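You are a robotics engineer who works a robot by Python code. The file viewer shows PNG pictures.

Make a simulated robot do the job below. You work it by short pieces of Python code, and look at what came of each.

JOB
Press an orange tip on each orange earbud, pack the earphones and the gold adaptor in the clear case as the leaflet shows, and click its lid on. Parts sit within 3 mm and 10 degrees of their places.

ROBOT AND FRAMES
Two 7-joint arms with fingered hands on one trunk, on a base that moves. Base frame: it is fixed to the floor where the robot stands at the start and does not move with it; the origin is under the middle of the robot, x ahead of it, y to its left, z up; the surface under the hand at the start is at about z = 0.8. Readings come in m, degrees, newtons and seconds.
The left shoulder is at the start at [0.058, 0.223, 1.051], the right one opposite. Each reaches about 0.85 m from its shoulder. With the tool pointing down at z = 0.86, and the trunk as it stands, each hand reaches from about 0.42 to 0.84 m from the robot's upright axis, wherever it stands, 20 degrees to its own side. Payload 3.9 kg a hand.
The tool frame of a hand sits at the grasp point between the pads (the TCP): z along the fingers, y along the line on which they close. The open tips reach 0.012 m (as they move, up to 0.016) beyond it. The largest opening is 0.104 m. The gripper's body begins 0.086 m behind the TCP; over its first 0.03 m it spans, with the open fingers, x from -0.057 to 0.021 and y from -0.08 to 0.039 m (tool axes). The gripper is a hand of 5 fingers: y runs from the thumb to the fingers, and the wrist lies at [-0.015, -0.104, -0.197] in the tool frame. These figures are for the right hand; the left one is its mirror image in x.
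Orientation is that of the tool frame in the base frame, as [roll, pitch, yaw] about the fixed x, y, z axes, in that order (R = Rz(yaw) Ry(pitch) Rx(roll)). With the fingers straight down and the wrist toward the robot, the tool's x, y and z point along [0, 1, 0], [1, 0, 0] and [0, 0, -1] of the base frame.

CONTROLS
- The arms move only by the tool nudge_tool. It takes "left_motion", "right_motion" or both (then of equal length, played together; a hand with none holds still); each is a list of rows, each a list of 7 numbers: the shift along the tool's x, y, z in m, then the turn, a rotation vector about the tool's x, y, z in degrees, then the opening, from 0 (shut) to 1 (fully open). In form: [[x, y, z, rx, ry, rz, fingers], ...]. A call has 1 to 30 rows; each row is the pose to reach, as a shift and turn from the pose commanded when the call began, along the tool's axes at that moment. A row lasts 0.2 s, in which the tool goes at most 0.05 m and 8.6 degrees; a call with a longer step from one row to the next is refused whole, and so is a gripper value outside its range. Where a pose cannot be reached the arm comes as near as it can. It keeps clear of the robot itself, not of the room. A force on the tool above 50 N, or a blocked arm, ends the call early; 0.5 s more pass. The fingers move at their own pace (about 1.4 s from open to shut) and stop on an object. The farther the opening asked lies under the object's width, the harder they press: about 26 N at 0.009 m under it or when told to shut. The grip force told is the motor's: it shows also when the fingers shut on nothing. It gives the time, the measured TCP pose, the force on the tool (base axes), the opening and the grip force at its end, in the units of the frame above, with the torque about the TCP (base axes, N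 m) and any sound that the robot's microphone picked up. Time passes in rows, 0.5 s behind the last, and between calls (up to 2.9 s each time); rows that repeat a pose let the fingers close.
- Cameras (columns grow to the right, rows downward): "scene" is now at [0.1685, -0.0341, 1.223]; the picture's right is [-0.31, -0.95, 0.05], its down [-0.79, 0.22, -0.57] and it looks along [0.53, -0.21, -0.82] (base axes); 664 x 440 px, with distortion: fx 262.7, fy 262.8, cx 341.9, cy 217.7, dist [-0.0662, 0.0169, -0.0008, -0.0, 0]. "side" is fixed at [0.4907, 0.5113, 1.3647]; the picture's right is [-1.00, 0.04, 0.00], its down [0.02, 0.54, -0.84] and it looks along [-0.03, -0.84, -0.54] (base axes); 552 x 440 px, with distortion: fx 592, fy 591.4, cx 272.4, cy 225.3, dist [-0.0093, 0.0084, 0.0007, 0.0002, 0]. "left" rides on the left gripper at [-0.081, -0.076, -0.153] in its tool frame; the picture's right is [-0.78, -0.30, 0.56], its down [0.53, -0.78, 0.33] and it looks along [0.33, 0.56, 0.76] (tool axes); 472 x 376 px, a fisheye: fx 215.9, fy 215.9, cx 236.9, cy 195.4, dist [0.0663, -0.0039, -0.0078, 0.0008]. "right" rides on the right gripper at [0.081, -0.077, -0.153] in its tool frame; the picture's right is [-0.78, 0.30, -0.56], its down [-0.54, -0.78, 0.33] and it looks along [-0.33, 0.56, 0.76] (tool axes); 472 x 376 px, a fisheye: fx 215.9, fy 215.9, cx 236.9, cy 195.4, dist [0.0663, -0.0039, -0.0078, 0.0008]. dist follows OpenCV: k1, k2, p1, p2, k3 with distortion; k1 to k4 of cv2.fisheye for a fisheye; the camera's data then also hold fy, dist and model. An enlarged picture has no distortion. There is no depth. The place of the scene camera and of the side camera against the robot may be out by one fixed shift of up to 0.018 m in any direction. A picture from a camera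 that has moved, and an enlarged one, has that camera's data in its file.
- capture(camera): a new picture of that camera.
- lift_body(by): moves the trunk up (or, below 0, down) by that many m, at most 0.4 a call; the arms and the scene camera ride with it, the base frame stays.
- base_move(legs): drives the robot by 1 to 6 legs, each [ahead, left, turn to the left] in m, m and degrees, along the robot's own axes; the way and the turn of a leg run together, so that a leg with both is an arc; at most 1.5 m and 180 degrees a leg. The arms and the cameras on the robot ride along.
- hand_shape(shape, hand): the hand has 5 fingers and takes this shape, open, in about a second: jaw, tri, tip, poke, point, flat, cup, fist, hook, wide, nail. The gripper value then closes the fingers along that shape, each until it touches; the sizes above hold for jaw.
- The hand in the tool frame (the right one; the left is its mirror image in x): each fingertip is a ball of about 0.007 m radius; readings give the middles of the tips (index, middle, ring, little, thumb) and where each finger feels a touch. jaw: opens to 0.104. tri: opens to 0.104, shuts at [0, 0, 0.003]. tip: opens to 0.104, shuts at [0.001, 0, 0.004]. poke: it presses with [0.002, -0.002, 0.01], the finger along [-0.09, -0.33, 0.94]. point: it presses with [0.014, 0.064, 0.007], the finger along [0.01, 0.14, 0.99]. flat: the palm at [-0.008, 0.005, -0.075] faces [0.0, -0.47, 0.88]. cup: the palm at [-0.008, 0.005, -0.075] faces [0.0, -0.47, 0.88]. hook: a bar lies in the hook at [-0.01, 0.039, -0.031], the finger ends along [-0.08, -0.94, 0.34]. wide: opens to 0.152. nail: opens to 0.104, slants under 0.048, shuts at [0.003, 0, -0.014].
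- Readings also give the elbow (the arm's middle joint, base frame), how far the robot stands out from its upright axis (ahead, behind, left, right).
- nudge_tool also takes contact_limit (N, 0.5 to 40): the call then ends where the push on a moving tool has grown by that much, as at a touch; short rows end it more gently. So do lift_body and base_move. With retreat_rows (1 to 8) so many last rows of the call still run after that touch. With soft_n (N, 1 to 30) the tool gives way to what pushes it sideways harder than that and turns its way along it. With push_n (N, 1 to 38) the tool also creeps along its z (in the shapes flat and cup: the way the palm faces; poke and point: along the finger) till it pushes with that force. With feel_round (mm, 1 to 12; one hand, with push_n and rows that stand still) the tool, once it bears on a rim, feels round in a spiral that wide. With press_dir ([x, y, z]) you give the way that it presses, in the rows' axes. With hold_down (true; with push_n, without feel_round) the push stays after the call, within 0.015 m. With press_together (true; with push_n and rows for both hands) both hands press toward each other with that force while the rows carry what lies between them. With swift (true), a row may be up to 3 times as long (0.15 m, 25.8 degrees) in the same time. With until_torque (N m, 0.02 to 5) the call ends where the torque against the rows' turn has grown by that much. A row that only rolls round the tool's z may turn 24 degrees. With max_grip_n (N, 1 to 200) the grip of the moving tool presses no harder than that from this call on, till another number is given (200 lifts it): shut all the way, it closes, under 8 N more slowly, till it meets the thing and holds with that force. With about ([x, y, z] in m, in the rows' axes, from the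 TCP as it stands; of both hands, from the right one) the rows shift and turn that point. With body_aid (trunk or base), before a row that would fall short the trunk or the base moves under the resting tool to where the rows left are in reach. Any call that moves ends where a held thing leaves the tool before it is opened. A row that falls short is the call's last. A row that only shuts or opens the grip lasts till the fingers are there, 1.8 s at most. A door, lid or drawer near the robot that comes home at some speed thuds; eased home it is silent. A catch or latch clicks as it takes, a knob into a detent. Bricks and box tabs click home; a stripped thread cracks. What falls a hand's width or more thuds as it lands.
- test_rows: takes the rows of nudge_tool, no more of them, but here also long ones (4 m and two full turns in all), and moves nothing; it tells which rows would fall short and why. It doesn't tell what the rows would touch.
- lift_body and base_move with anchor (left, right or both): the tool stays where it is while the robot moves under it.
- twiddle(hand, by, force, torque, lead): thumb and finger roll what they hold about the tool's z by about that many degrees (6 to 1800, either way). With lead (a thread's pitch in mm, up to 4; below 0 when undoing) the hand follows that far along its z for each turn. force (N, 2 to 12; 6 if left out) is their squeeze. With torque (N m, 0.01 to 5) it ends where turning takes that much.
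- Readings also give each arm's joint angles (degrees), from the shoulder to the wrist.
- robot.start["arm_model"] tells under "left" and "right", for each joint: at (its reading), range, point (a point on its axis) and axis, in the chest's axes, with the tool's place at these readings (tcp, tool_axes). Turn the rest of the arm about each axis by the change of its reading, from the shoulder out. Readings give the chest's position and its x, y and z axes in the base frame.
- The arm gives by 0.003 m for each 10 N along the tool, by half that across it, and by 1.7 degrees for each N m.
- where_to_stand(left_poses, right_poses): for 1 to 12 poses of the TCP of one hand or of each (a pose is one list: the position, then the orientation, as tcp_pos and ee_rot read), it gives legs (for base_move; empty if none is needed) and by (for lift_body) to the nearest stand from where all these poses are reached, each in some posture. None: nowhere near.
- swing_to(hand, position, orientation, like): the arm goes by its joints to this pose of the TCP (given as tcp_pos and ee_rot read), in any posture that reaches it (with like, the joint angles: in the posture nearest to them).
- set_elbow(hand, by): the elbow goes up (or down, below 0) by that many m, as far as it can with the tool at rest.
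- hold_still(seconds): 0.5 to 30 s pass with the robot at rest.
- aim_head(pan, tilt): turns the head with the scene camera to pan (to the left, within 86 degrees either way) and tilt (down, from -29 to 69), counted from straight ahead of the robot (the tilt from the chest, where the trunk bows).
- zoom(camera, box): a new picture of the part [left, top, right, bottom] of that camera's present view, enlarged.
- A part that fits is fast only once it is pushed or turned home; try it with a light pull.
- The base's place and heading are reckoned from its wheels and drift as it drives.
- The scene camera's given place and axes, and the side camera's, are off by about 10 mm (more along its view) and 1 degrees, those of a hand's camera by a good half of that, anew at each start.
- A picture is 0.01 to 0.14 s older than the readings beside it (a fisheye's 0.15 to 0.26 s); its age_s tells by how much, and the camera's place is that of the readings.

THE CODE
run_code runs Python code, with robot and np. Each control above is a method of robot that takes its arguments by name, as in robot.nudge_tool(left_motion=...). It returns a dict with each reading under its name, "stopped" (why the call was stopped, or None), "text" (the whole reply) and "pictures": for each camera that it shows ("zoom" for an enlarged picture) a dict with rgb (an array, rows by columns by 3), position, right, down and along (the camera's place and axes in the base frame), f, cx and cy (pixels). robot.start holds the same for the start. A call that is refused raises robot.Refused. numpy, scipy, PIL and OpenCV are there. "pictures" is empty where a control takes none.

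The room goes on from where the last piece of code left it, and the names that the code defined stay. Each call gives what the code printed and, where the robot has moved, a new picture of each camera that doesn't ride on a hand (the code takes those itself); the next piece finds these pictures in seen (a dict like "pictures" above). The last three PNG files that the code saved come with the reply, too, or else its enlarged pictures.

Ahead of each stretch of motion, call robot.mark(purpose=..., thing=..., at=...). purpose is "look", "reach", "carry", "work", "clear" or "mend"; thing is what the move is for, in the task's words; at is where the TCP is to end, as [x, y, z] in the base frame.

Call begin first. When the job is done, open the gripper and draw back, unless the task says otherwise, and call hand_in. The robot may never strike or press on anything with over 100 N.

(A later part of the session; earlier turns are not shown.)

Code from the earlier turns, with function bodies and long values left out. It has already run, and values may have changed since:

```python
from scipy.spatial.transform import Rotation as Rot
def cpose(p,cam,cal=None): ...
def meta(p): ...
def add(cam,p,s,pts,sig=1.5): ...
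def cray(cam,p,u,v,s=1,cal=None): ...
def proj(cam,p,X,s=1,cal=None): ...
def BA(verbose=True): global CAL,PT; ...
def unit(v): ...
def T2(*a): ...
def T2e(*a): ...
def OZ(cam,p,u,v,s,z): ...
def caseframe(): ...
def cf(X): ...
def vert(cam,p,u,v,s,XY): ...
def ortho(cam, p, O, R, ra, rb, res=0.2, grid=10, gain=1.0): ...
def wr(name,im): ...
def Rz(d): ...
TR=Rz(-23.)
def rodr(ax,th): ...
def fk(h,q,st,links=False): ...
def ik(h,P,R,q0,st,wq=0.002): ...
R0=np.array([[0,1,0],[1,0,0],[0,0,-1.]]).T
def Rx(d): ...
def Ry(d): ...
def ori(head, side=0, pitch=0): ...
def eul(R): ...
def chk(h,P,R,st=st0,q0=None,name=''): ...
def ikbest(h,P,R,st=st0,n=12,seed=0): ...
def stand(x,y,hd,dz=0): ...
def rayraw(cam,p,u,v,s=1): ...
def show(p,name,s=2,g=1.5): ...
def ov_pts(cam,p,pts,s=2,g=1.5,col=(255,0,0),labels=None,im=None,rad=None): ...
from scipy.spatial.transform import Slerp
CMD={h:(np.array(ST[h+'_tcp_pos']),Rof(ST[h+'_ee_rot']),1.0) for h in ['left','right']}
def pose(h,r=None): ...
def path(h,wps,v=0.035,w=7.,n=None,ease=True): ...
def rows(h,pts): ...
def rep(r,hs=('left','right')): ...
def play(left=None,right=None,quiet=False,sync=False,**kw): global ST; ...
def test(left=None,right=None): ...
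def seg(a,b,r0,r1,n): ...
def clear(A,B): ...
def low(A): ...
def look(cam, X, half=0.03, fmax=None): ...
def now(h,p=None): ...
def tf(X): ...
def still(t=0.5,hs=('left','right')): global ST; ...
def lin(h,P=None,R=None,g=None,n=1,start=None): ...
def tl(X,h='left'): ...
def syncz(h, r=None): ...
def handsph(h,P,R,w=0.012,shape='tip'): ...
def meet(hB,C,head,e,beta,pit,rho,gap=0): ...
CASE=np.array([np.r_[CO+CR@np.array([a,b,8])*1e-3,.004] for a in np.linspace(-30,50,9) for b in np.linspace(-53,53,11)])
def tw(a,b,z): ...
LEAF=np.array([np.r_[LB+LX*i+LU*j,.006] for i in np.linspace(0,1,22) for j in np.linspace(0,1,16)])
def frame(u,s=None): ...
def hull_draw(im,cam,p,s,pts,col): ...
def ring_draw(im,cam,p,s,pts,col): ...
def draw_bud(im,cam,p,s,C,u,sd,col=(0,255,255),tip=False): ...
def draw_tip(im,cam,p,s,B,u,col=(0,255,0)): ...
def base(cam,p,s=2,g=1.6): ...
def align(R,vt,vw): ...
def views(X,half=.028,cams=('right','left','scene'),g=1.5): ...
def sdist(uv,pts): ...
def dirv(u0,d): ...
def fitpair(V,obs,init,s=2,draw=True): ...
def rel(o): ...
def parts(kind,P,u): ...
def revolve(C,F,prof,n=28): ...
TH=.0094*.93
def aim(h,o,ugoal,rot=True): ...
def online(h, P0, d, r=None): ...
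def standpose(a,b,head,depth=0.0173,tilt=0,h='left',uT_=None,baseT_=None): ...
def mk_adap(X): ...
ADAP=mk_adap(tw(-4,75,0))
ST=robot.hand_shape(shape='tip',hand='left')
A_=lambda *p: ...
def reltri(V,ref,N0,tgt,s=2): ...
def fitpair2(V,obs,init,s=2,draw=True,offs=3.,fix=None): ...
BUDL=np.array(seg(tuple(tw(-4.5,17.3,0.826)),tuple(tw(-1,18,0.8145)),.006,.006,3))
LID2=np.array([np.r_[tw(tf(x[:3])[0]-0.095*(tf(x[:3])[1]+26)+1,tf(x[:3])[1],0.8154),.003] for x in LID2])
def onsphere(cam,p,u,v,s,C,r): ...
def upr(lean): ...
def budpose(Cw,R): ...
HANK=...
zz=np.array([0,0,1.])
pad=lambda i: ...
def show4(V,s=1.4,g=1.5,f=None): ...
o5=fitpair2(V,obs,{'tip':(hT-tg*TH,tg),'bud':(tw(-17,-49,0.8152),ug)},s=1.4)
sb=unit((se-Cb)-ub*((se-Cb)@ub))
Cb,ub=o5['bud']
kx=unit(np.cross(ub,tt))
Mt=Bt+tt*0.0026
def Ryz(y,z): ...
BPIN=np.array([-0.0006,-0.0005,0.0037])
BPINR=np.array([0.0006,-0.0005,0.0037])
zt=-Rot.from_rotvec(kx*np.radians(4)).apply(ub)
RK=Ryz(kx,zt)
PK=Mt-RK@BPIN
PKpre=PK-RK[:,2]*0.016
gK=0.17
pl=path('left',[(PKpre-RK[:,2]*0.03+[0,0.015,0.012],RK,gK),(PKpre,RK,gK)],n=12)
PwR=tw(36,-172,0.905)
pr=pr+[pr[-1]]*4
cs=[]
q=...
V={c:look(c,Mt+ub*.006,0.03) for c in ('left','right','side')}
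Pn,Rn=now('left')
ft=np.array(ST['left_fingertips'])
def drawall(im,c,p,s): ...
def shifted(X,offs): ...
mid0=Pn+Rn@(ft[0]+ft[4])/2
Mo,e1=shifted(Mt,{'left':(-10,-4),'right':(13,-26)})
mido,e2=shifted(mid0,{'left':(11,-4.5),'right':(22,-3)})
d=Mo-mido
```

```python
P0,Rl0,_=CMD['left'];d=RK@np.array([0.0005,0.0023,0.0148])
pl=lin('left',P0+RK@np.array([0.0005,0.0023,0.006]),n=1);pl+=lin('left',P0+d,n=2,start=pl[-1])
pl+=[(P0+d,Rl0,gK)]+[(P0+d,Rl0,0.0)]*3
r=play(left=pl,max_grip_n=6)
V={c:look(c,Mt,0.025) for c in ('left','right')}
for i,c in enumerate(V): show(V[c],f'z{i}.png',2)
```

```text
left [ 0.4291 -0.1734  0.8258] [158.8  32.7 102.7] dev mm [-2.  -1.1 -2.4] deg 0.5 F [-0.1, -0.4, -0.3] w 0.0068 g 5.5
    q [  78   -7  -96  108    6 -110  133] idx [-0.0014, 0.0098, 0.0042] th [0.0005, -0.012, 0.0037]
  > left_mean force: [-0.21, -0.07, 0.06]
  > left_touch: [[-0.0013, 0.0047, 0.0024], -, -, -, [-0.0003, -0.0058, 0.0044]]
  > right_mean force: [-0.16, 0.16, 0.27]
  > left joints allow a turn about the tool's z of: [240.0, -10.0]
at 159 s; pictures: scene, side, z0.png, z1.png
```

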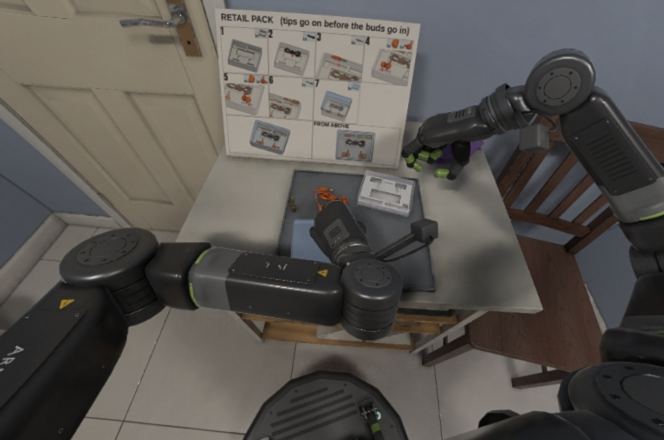

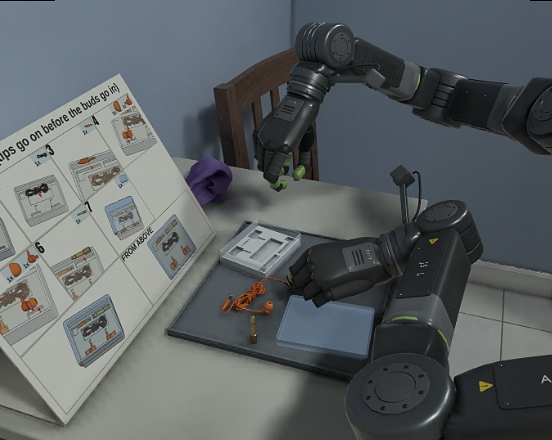

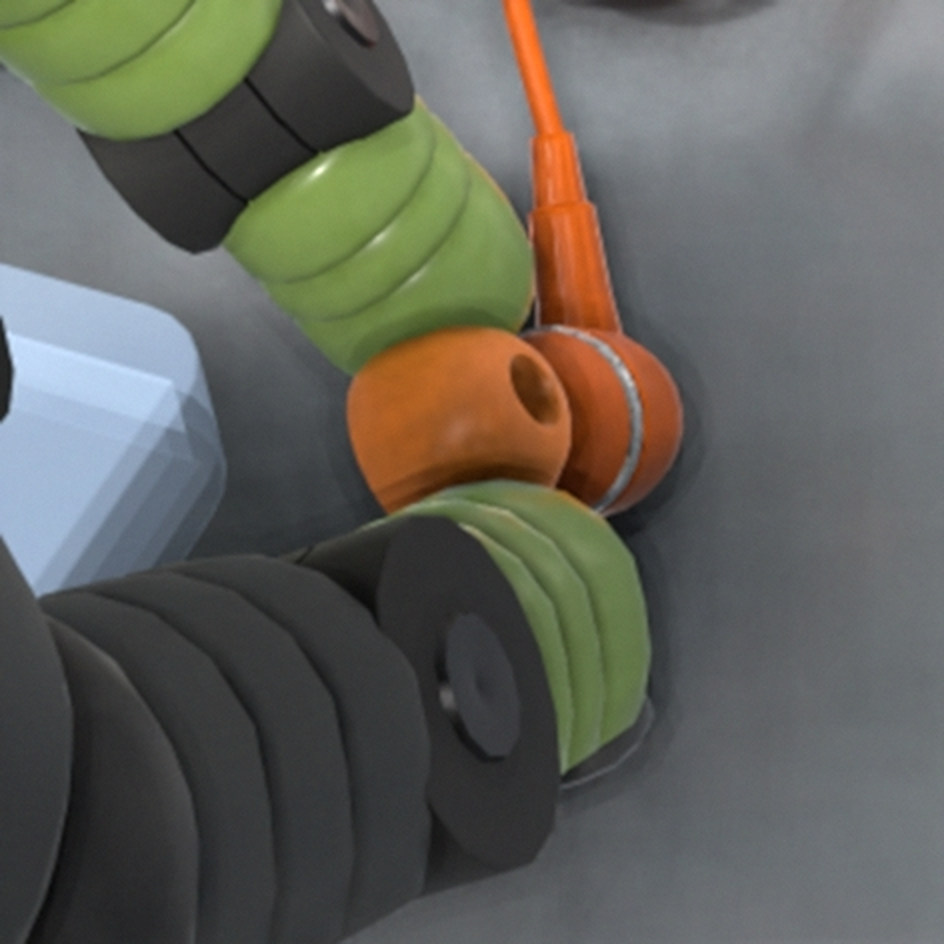

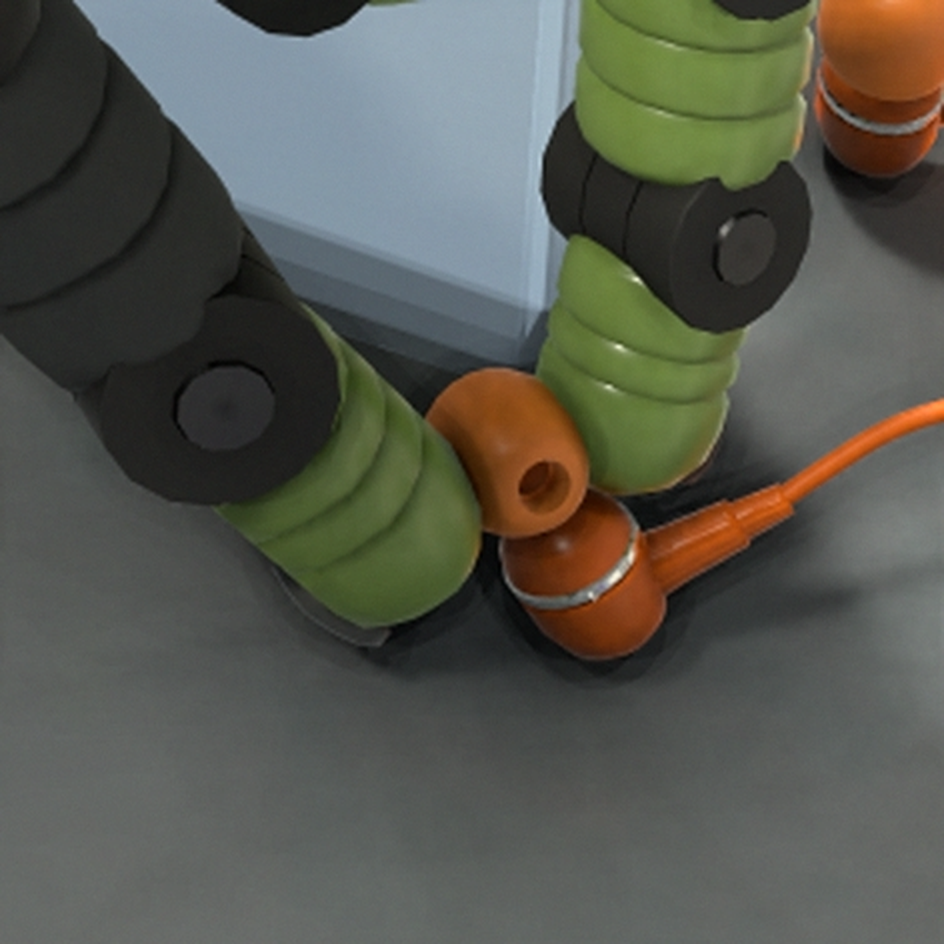

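```python
obs={('tip','left'):{'hole':A_(537,388),'sil':A_((347,410),(360,370),(400,343),(465,326),(520,338),(555,372),(571,425),(557,480),(357,465),(385,510))},
('bud','left'):{'body':A_((683,415),(665,370),(620,336),(560,324),(670,465),(635,503)),'ring':A_((560,329),(605,350),(632,400),(632,455),(605,503))},
('tip','right'):{'hole':A_(543,487),'sil':A_((427,415),(450,383),(495,367),(535,378),(568,418),(589,470),(575,515),(535,537),(495,536))},
('bud','right'):{'body':A_((499,550),(515,600),(550,645),(600,659),(645,640),(666,603),(625,505),(600,490)),'ring':A_((515,590),(555,602),(600,588),(630,555))}}
o6=fitpair2(V,obs,o5);rel(o6);print('kink',np.degrees(np.arccos(o6['tip'][1]@o6['bud'][1])))
Pn,Rn=now('left');print('now-cmd',(Pn-CMD['left'][0])*1e3,(pose('left')[0]-CMD['left'][0])*1e3)
for k in o6: print(k,Rn.T@(o6[k][0]-Pn)*1e3,Rn.T@o6[k][1])
Lw=o6['tip'][0]+o6['tip'][1]*.0034
print('L',Rn.T@(Lw-Pn)*1e3,'k',Rn.T@unit(np.cross(o6['bud'][1],o6['tip'][1])))
hT,e=T2e(('left',V['left'],537,388,2),('right',V['right'],543,487,2));print('hole',Rn.T@(hT-Pn)*1e3,e)
```

```text
rms 1.1 offsets [[-2.3, -1.4], [1.8, -2.9]] scale % [ 0.8 -2.6]
tip base in bud frame (u,s,n) mm [12.37 -1.18  2.83] tilt deg [ 11.6 -77.9] bud (array([ 0.4387, -0.1819,  0.8161]), array([-0.6201,  0.353 ,  0.7006])) tip (array([ 0.4301, -0.1753,  0.8228]), array([ 0.1244, -0.7978,  0.5899]))
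kink 86.87475641680082
now-cmd [-0.2277 -0.0417 -1.2034] [-2.0052 -1.1147 -2.4021]
tip [-0.0644 -3.1452  4.1133] [-0.9966 -0.0288 -0.0778]
bud [-3.4157 -0.3599 16.0871] [ 0.0273 -0.1834 -0.9827]
L [-3.4526 -3.2431  3.8487] k [-0.0141  0.9829 -0.1839]
hole [-7.0442 -0.6607  2.9003] [0.5 0.5]
at 162 s; pictures: none, as the robot has not moved
```

```python
Lt=np.array([-0.0017,-0.0008,0.0033]);t_t=unit(Rn.T@o6['tip'][1]);k_t=unit(np.cross(Rn.T@o6['bud'][1],t_t))
offL=np.array([-0.0011,-0.0006,-0.0018])
def Gfold(head,phi):
    kw=Rz(head)@np.array([1,0,0.]);rw=Rz(head)@np.array([0,-1,0.]);tw_=rw*np.cos(np.radians(phi))+zz*np.sin(np.radians(phi))
    return np.c_[kw,tw_,np.cross(kw,tw_)]@np.c_[k_t,t_t,np.cross(k_t,t_t)].T
HD=-42;Bk=tw(-5,-35,0.8084);rw=Rz(HD)@np.array([0,-1,0.])
def foldpose(lam,phi,pre=0.,up=0.):
    l=np.radians(lam);l0=np.radians(33)
    Lw=Bk+rw*(0.0122*np.sin(l0)+0.75*(0.0122*(np.sin(l)-np.sin(l0))+0.0059*(l-l0)))+zz*(0.0059+0.0122*np.cos(l)-pre+up)
    R=Gfold(HD,phi);return Lw-R@Lt-offL,R,0.0
P0,Rl0,_=CMD['left']
Pa,Ra,_=foldpose(33,-30,up=0.003)
Rm=Slerp([0,1],Rot.from_matrix([Rl0,Ra]))([0.12,0.6]).as_matrix()
Lc=P0+Rl0@Lt;La=Pa+Ra@Lt
pl=path('left',[(Lc+[0,0,.005]-Rm[0]@Lt,Rm[0],0),((Lc+La)/2+[0,0,.007]-Rm[1]@Lt,Rm[1],0),(Pa,Ra,0)],n=14)
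pf=[foldpose(l,p,pre) for l,p,pre in ((33,-30,0),(40,-30,.0008),(47,-30,.0015),(53,-28,.0015),(57,-22,.0015),(60,-15,.0015),(62,-8,.0015),(64,-1,.0012),(65,6,.001),(66,13,.001),(67,19,.001),(68,22,.001))]
Bw=handsph('right',*CMD['right'][:2],0.02,'nail')
for nm,pp in (('turn',pl),('fold',pf)):
    cs=np.array([[low(A)]+[clear(A,X)[0] for X in (HANK,BUDL,LID2,CASE,ADAP,Bw)] for A in [handsph('left',P+offL,R,0.009,'tip') for P,R,g in pp]]);print(nm,cs.min(0),cs.argmin(0))
test(left=pl+pf);print(eul(Ra))
```

```text
turn [ 7.5 23.2 32.9  8.4  9.3 63.8 20.6] [ 0 13  0  0 13  3 13]
fold [-0.6  8.  18.7  3.9  3.6 61.5 22.2] [11 11 11 11 11 11  0]
every row is in reach
left fingertips at the last pose, as now bent (base frame): [[0.452, -0.191, 0.815], [0.471, -0.17, 0.874], [0.482, -0.157, 0.875], [0.49, -0.146, 0.876], [0.437, -0.176, 0.82]]
[-169.9611  -34.6871   48.9791]
at 165 s; pictures: scene, side
```

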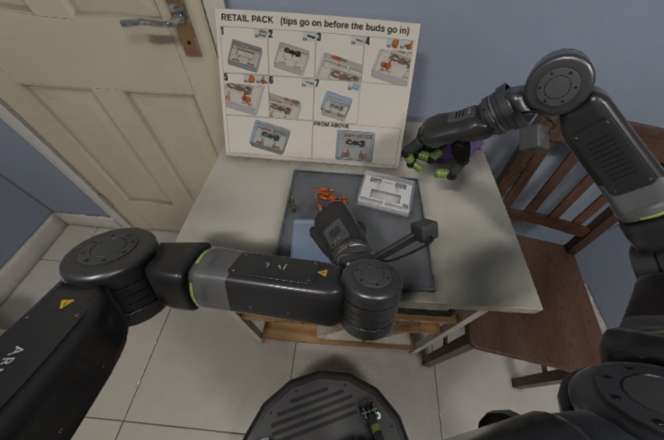

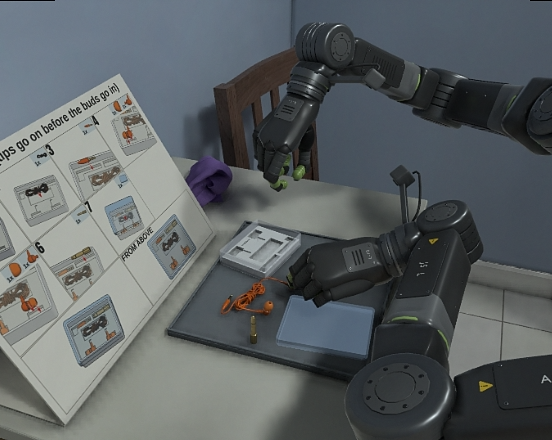

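```python
r=play(left=pl,max_grip_n=8,quiet=True);print(r['stopped'],r.get('left_touch'))
if not r['stopped']:
    r=play(left=pf[:4]+[pf[3]],contact_limit=6)
Xc=pf[3][0]+offL+pf[3][1]@Lt-rw*.004
V={c:look(c,Xc,0.025) for c in ('left','side')}
for i,c in enumerate(V): show(V[c],f'z{i}.png',2)
```

```text
None [[-0.0009, 0.0055, 0.0033], None, None, None, [-0.0015, -0.0066, 0.0039]]
left [ 0.4468 -0.1841  0.8261] [-169.7  -33.    48.6] dev mm [-2.2 -0.7  0.6] deg 0.4 F [-0.4, -0.2, 2.7] w 0.0082 g 7.5
    q [ 96 -21 -94  78  48 -97  48] idx [-0.0006, 0.0087, 0.0036] th [0.0002, -0.0119, 0.0034]
  > left_touch: [[-0.0012, 0.0054, 0.0037], -, -, -, [0.0, -0.0067, 0.003]]
  > left joints allow a turn about the tool's z of: [70.0, -10.0]
at 173 s; pictures: scene, side, z0.png, z1.png
```

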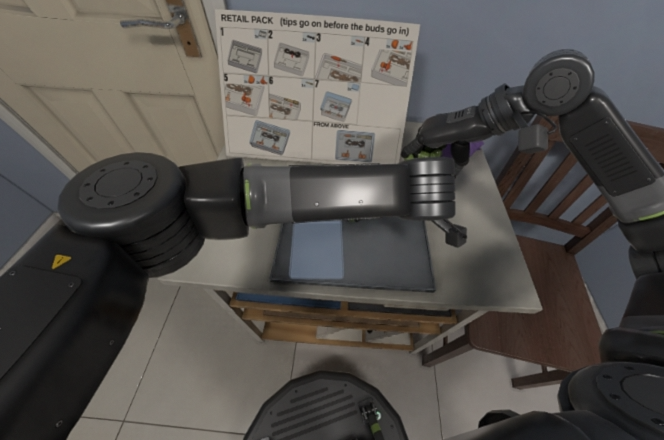

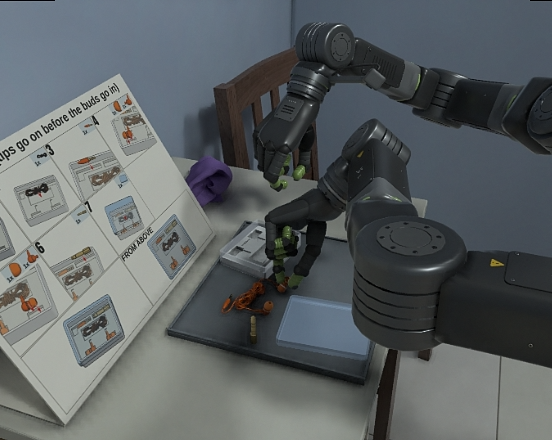

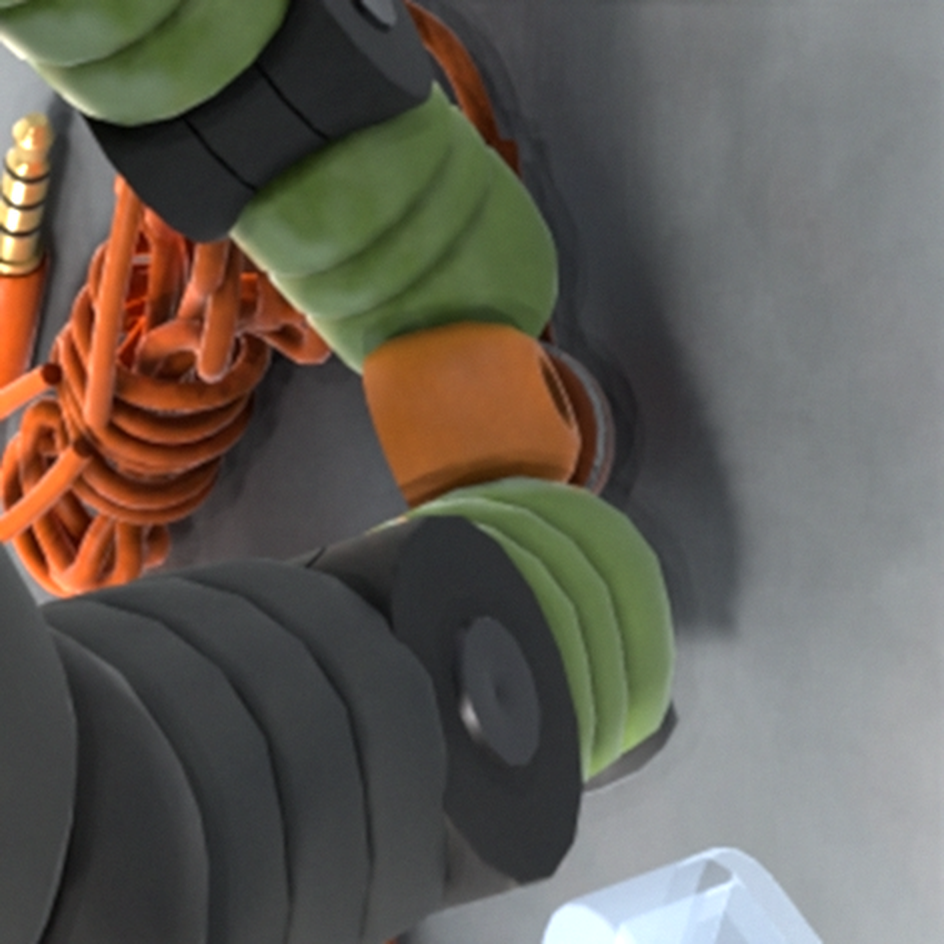

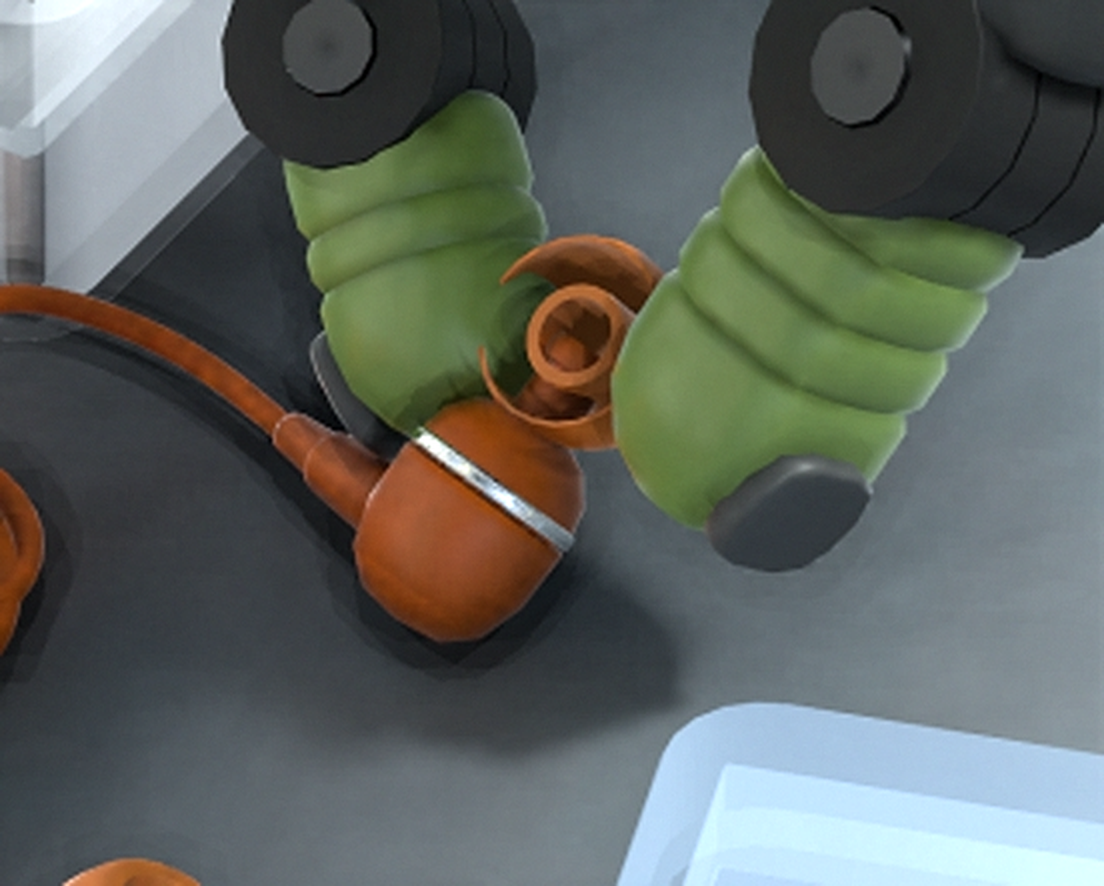

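```python
obs={('tip','left'):{'hole':A_(562,392),'sil':A_((364,372),(375,352),(420,330),(470,321),(520,330),(545,352),(581,440),(570,482),(385,455),(410,503))},
('bud','left'):{'body':A_((613,430),(595,385),(555,345),(605,480)),'ring':A_((570,362),(597,400),(603,450))},
('tip','side'):{'basering':A_((500,279),(484,355),(500,405),(550,438),(600,449)),'sil':A_((545,243),(600,236),(650,262))},
('bud','side'):{'body':A_((355,550),(380,605),(445,641),(500,618),(555,565),(584,490),(570,450),(470,400),(430,420),(375,490)),'ring':A_((420,437),(490,487),(565,542))}}
Pn,Rn=now('left');Lw=Pn+Rn@Lt
tg=Rot.from_rotvec(Rn[:,1]*np.radians(15)).apply(Rn@t_t);tg2=Rot.from_rotvec(-Rn[:,1]*np.radians(15)).apply(Rn@t_t);tg=tg if tg[2]<tg2[2] else tg2
ug=unit(rw*np.sin(np.radians(50))+zz*np.cos(np.radians(50)))
o7=fitpair2(V,obs,{'tip':(Lw-tg*.0034,tg),'bud':(Lw-ug*.012,ug)});rel(o7);print('kink',np.degrees(np.arccos(o7['tip'][1]@o7['bud'][1])))
for k in o7: print(k,tf(o7[k][0]),TR.T@o7[k][1],'tool',Rn.T@(o7[k][0]-Pn)*1e3,Rn.T@o7[k][1])
N_=o7['bud'][0]+o7['bud'][1]*.0113;Ft=frame(o7['tip'][1],o7['bud'][1]);print('lip centre in tip frame',Ft.T@(N_-o7['tip'][0])*1e3)
Zs=look('side',Lw,0.006);show(Zs,'s.png',2,2.2)
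```

```text
rms 1.53 offsets [[-1.3, -1.1], [-0.7, -2.9]] scale % [ 2.2 -1.7]
tip base in bud frame (u,s,n) mm [12.3   1.31  3.33] tilt deg [-29.5 -60.5] bud (array([ 0.454 , -0.176 ,  0.8137]), array([-0.6042, -0.5112,  0.6112])) tip (array([ 0.4476, -0.1802,  0.8239]), array([-0.4112, -0.4927, -0.7669]))
kink 88.18959953356664
tip [ -8.9 -42.3   9.9] [-0.186  -0.6142 -0.7669] tool [ 1.3311 -2.5239  2.6558] [-0.9554  0.0701  0.2867]
bud [ -4.6 -35.9  -0.3] [-0.3564 -0.7067  0.6112] tool [ 1.9694  1.6743 14.7432] [-0.3247 -0.2799 -0.9034]
lip centre in tip frame [ 3.5075 -1.114  -0.4966]
at 179 s; pictures: s.png
```

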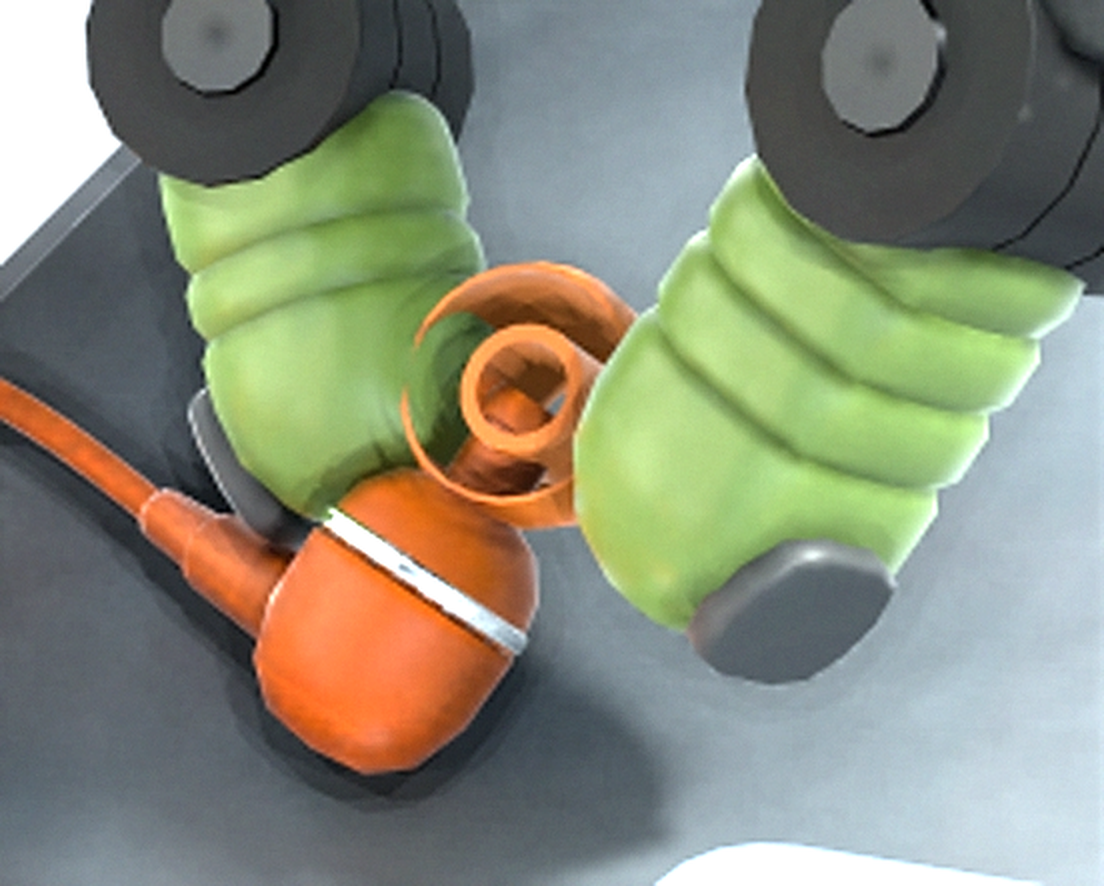

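```python
import itertools,time
def Raxis(v,deg): return Rot.from_rotvec(unit(v)*np.radians(deg)).as_matrix()
def facing(Cw,az,el,twL,twR,tin=15,beta=0):
    # d: bud axis (toward the tip); az: table azimuth of d; el: elevation
    Rb=Rz(-23+az-90)@Rx(el);d=Rb[:,1]
    RR=Raxis(d,twR)@Rb@Rx(90-beta)@R0; RL=Raxis(d,twL)@Rb@Rx(-90+tin)@R0
    PR=Cw-RR@BPINR;PL=Cw+d*0.0105-RL@BPIN
    return PL,RL,PR,RR,d
qL=np.array([52,10,-50,107,42,-58,67.]);qR=np.array([16,51,-4,118,106,-43,-36.])
res=[];t0_=time.time()
for (a,b,z) in ((25,-25,0.875),(35,-20,0.885),(20,-35,0.868)):
 for az,el in itertools.product((70,90,110),(-20,-10,0)):
  for twL,twR in ((30,-30),(-30,30),(0,60),(0,-60),(60,0),(-60,0),(-15,45),(15,-45),(45,-15),(-45,15)):
    PL,RL,PR,RR,d=facing(tw(a,b,z),az,el,twL,twR)
    A=handsph('left',PL,RL,0.009,'tip');B=handsph('right',PR,RR,0.009,'tip')
    c=[low(A),low(B),clear(A,ADAP)[0],clear(B,CASE)[0],clear(A,BUDL)[0],clear(A,LEAF)[0],clear(B,LEAF)[0]]
    hh=clear(A,B)[0]
    if min(c)<4 or hh<0: continue
    q1,e1,r1,m1=ik('left',PL,RL,qL,ST);q2,e2,r2,m2=ik('right',PR,RR,qR,ST)
    if max(e1,e2)>1: continue
    res.append((min(min(c),m1,m2),(a,b,z,az,el,twL,twR),np.round(c).astype(int).tolist(),float(hh),round(m1),round(m2),np.round(fk('left',q1,ST,True)[2][3],2),np.round(fk('right',q2,ST,True)[2][3],2)))
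res.sort(key=lambda x:-x[0]);print(len(res),time.time()-t0_)
for x in res[:16]: print(round(float(x[0])),*x[1:])
```

```text
6 7.9555909633636475
14 (35, -20, 0.885, 90, -10, 0, 60) [26, 33, 17, 14, 36, 74, 95] 0.5 30 19 [0.27 0.25 0.8 ] [ 0.15 -0.51  0.92]
12 (35, -20, 0.885, 90, -10, 45, -15) [14, 21, 18, 12, 23, 70, 77] 0.8 29 21 [0.33 0.24 0.86] [ 0.05 -0.37  0.76]
11 (35, -20, 0.885, 70, -10, 45, -15) [14, 21, 38, 13, 38, 41, 93] 0.8 19 11 [0.36 0.18 0.93] [ 0.11 -0.51  0.89]
10 (35, -20, 0.885, 90, -10, 60, 0) [13, 34, 18, 10, 18, 65, 82] 0.8 28 17 [0.34 0.23 0.89] [ 0.13 -0.54  0.99]
7 (35, -20, 0.885, 70, -10, 60, 0) [13, 34, 36, 10, 35, 36, 99] 0.8 11 7 [0.37 0.14 0.98] [ 0.14 -0.52  0.92]
7 (25, -25, 0.875, 90, -10, 0, 60) [16, 23, 7, 8, 22, 80, 99] 0.5 31 17 [0.26 0.25 0.79] [ 0.13 -0.52  0.92]
at 179 s; pictures: none, as the robot has not moved
```

```python
Xh=tw(30,0,0.815)
D=look('side',Xh,0.06);Rr_=look('right',Xh,0.06);L=look('left',Xh,0.06)
show(D,'d.png',2);show(Rr_,'r.png',1.5)
im=ortho('side',D,tw(0,0,0.8165),TR,(-30,90),(-70,70),res=0.2,grid=10,gain=1.5);wr('o.png',im)
```

```text
at 183 s; pictures: d.png, r.png, o.png
```

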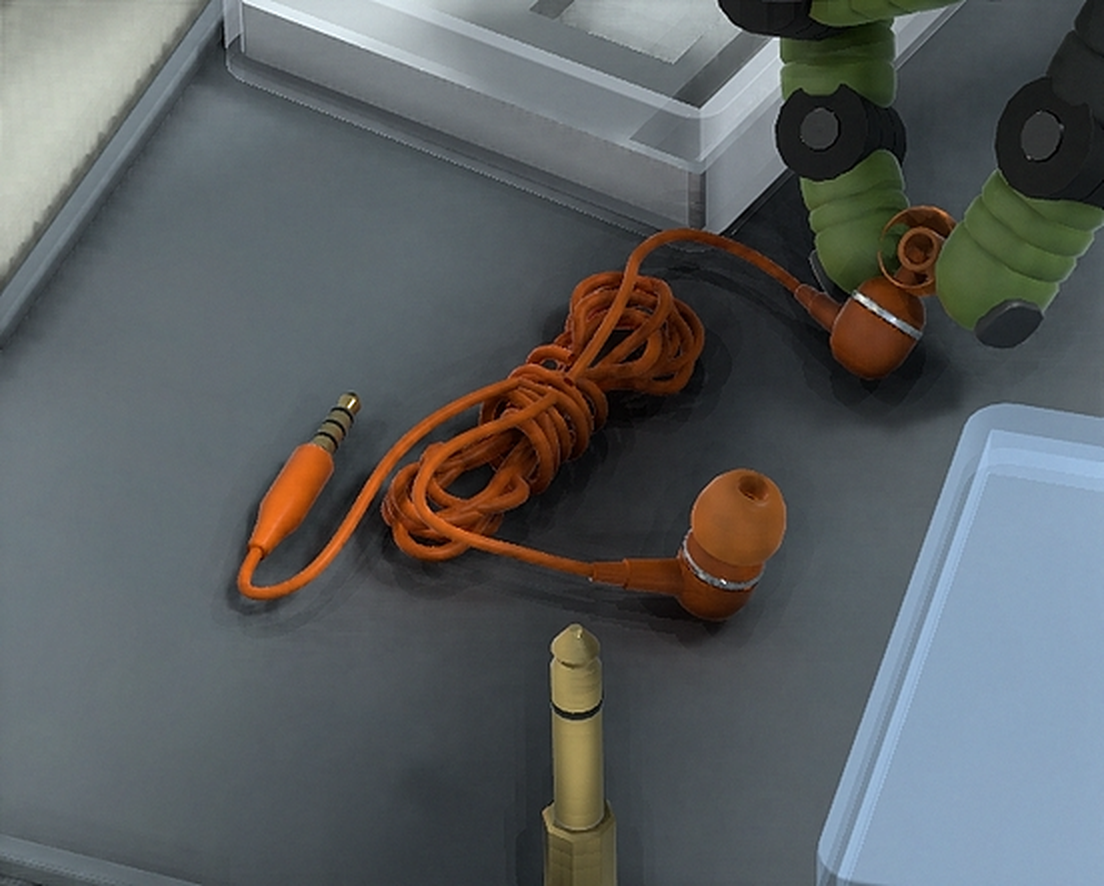

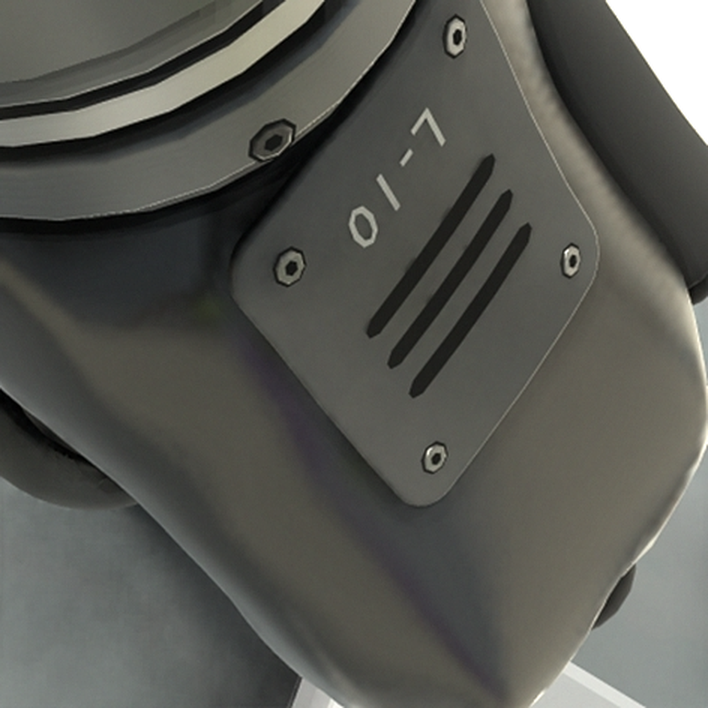

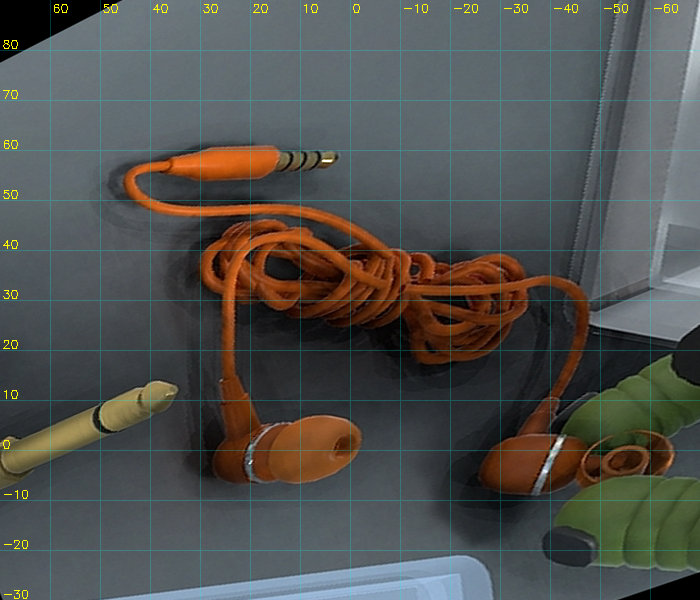

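```python
def mk_hank(a0,b0,ang,z0=0.8084):
    c,s_=np.cos(np.radians(ang)),np.sin(np.radians(ang))
    f=lambda da,db,z:tw(a0+c*da-s_*db,b0+s_*da+c*db,z0+z)
    return np.array([np.r_[f(0,b,.0065),.0068] for b in np.arange(-10,11,4.)]+[np.r_[f(da,b,.0061),.005] for b in (-26,-22,-18,-14,14,18,22,26) for da in (-6,0,6)])
HANK=mk_hank(32,-1,-9)
P0,Rl0,_=CMD['left'];offL=np.array([-0.0016,-0.0006,-0.0008])
H2=-60;lw=Rz(H2)@np.array([0,1,0.]);Pv0=tw(-10,-39,0.8084)
def rev(psi,side,pre=0.001,up=0.):
    l=np.radians(psi);l0=np.radians(24)
    X=Pv0+lw*1.25*(0.0118*(np.sin(l)-np.sin(l0))+0.0059*(l-l0))+zz*(0.0059+0.0118*np.cos(l)-pre+up)
    R=ori(H2,side,0);return X-R@BPIN-offL,R,0.0
Pa,Ra,_=rev(24,-38,0,0.002)
Rm=Slerp([0,1],Rot.from_matrix([Rl0,Ra]))([0.15,0.65]).as_matrix()
Lc=P0+Rl0@BPIN;La=Pa+Ra@BPIN
pl=path('left',[(Lc+[0,0,.005]-Rm[0]@BPIN,Rm[0],0),(La+[0,0,.004]-Rm[1]@BPIN,Rm[1],0),(Pa,Ra,0)],n=11)
pf=[rev(*x) for x in ((26,-38),(36,-37),(46,-34),(55,-29),(61,-22),(65,-14),(67,-6),(68,2),(69,10),(70,18),(70,26),(70,33),(70,38))]
for nm,pp in (('turn',pl),('fold',pf)):
    cs=np.array([[low(A)]+[clear(A,X)[0] for X in (HANK,BUDL,LID2,CASE,ADAP,Bw)] for A in [handsph('left',P+offL,R,0.009,'tip') for P,R,g in pp]]);print(nm,cs.min(0),cs.argmin(0))
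test(left=pl+pf)
```

```text
turn [ 7.5  3.9 21.3  4.4  9.  38.2 21.8] [ 0 10 10 10  0 10  0]
fold [ 2.   0.3 15.7  2.5 11.9 35.6 50.3] [ 9  1  3  0  6  0 12]
every row is in reach
left fingertips at the last pose, as now bent (base frame): [[0.465, -0.179, 0.816], [0.433, -0.182, 0.87], [0.439, -0.177, 0.886], [0.443, -0.172, 0.897], [0.454, -0.16, 0.818]]
at 185 s; pictures: scene, side
```

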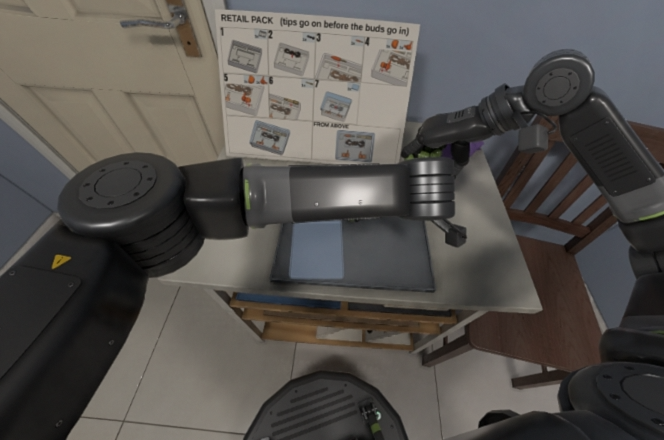

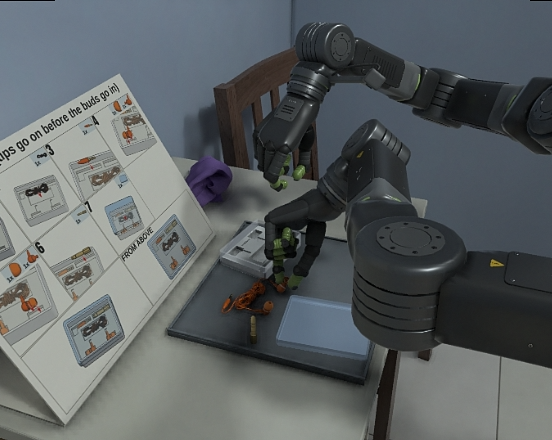

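```python
pf=[rev(*x) for x in ((26,-37),(36,-33),(46,-28),(55,-22),(61,-15),(65,-8),(67,-1),(68,7),(69,15),(70,23),(70,31),(70,38))]
cs=np.array([[low(A)]+[clear(A,X)[0] for X in (HANK,BUDL,LID2,CASE,ADAP,Bw)] for A in [handsph('left',P+offL,R,0.009,'tip') for P,R,g in pf]]);print(cs.min(0))
r=play(left=pl+pf[:5]+[pf[4]]*1,max_grip_n=5)
Xc=pf[4][0]+offL+pf[4][1]@BPIN-lw*.005
V={c:look(c,Xc,0.025) for c in ('left','right')}
for i,c in enumerate(V): show(V[c],f'z{i}.png',2)
```

```text
[ 2.1  1.7 18.8  2.5 12.  36.9 50.3]
left [ 0.4616 -0.1707  0.8224] [-179.8   15.2   29.6] dev mm [ 0.5 -0.7 -0.8] deg 0.5 F [-0.1, -1.0, 1.3] w 0.0082 g 2.6
    q [ 86   7 -80  86  78 -58  21] idx [-0.0012, 0.0103, 0.0038] th [-0.0003, -0.0099, 0.0019]
  > left_touch: [[-0.0001, 0.0069, 0.0042], -, -, -, [0.0029, -0.0053, 0.0008]]
  > left joints allow a turn about the tool's z of: [80.0, -110.0]
at 189 s; pictures: scene, side, z0.png, z1.png
```

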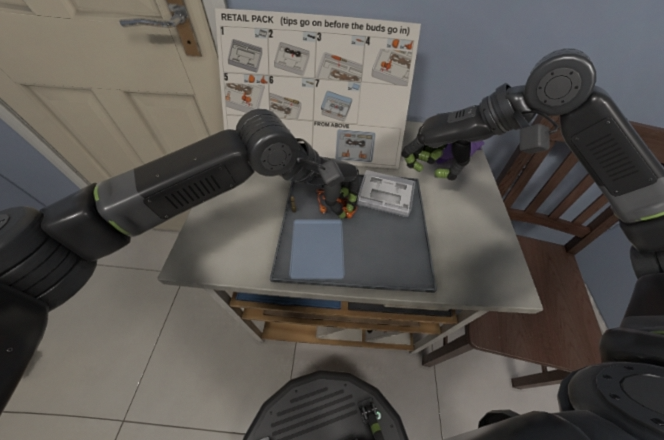

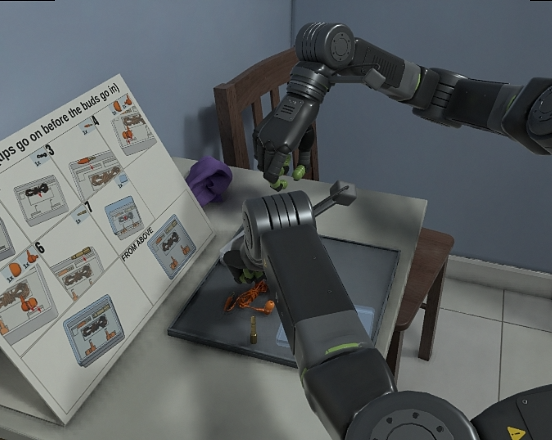

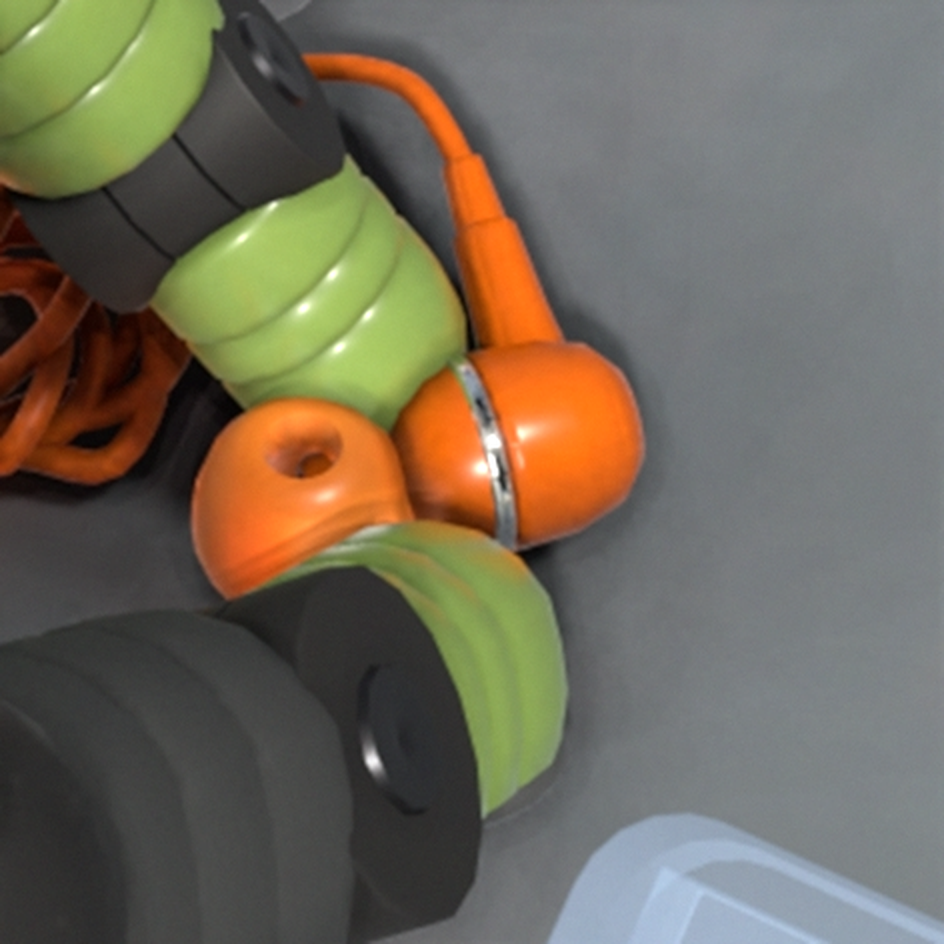

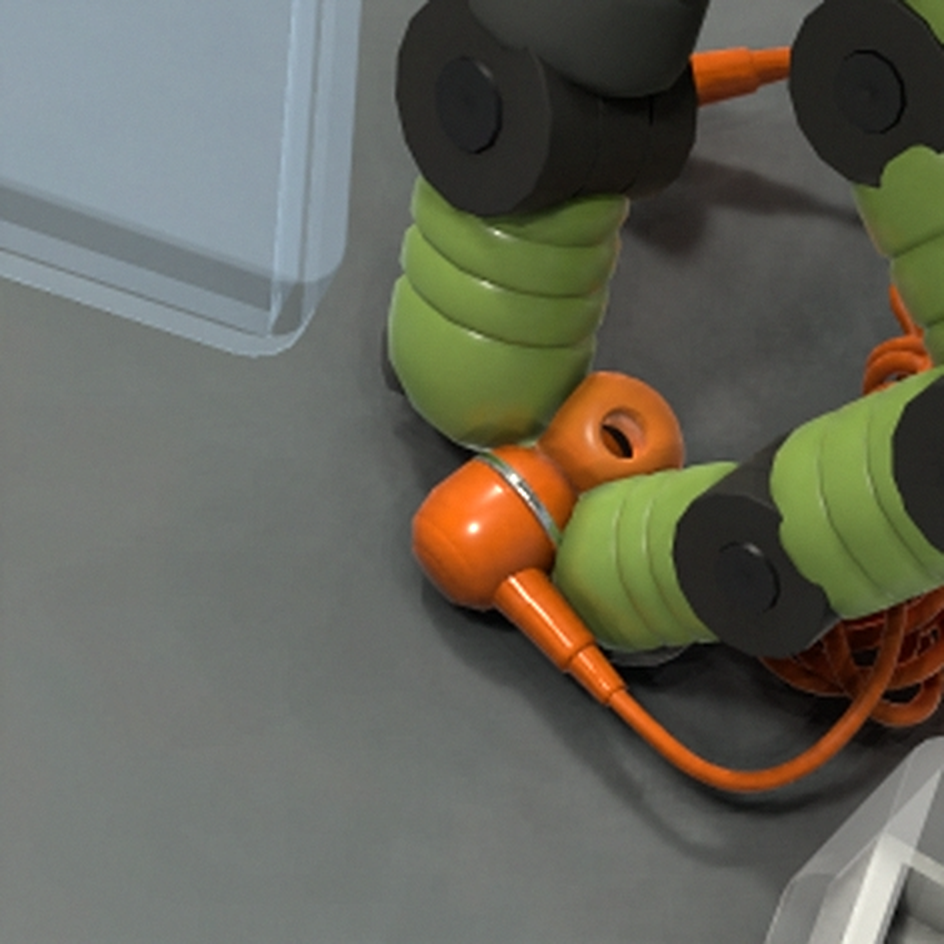

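```python
obs={('tip','left'):{'hole':A_(305,453),'sil':A_((193,510),(205,460),(240,415),(295,398),(350,408),(390,440),(408,490),(203,565),(228,598))},
('bud','left'):{'body':A_((645,440),(632,390),(600,352),(560,342),(480,347),(425,385),(395,430),(630,490),(585,526),(520,550)),'ring':A_((465,370),(490,430),(505,500),(507,540))},
('tip','right'):{'hole':A_(623,433),'sil':A_((683,440),(665,397),(625,373),(590,377),(545,430))},
('bud','right'):{'body':A_((412,535),(430,490),(470,458),(520,446),(425,575),(465,606)),'ring':A_((490,458),(520,485),(552,530))}}
hT,e=T2e(('left',V['left'],305,453,2),('right',V['right'],623,433,2));Cg,e2=T2e(('left',V['left'],525,445,2),('right',V['right'],492,525,2));se,e3=T2e(('left',V['left'],464,160,2),('right',V['right'],611,697,2));print(tf(hT),e,tf(Cg),e2,tf(se),e3)
ug=unit(lw*.85+zz*.5);tg=unit(-lw*.5+zz*.85)
o8=fitpair2(V,obs,{'tip':(hT-tg*TH,tg),'bud':(Cg,ug)});print('kink',np.degrees(np.arccos(o8['tip'][1]@o8['bud'][1])))
Pn,Rn=now('left');print('now-cmd',(Pn-CMD['left'][0])*1e3)
for k in o8: print(k,tf(o8[k][0]),TR.T@o8[k][1],'tool',Rn.T@(o8[k][0]-Pn)*1e3,Rn.T@o8[k][1])
Cb,ub=o8['bud'];sb=unit((se-Cb)-ub*((se-Cb)@ub));print('stem tool',Rn.T@sb,'s.t',sb@o8['tip'][1])
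cBt=Rn.T@(Cb-Pn);uBt=Rn.T@ub;sBt=Rn.T@sb;bTt=Rn.T@(o8['tip'][0]-Pn);tTt=Rn.T@o8['tip'][1]
```

```text
[  1.5 -28.7  10.7] [1.67 1.67] [ -5.3 -36.    2. ] [1.56 1.56] [  7.  -48.4   2.8] [1.4 1.4]
rms 1.3 offsets [[1.3, 0.9], [1.9, -0.3]] scale % [-0.3 -2.8]
kink 91.8996965967528
now-cmd [-1.4913 -0.4582 -0.7503]
tip [  2.7 -26.    4.2] [-0.2044 -0.3892  0.8982] tool [5.6912 1.8521 2.9054] [-0.6534  0.0726 -0.7535]
bud [ -4.9 -36.4   1.6] [0.5518 0.7292 0.4046] tool [-6.1185  2.1162  8.7679] [ 0.7766 -0.0071 -0.63  ]
stem tool [-0.0704  0.9927 -0.0979] s.t 0.1918116480224675
at 191 s; pictures: none, as the robot has not moved
```

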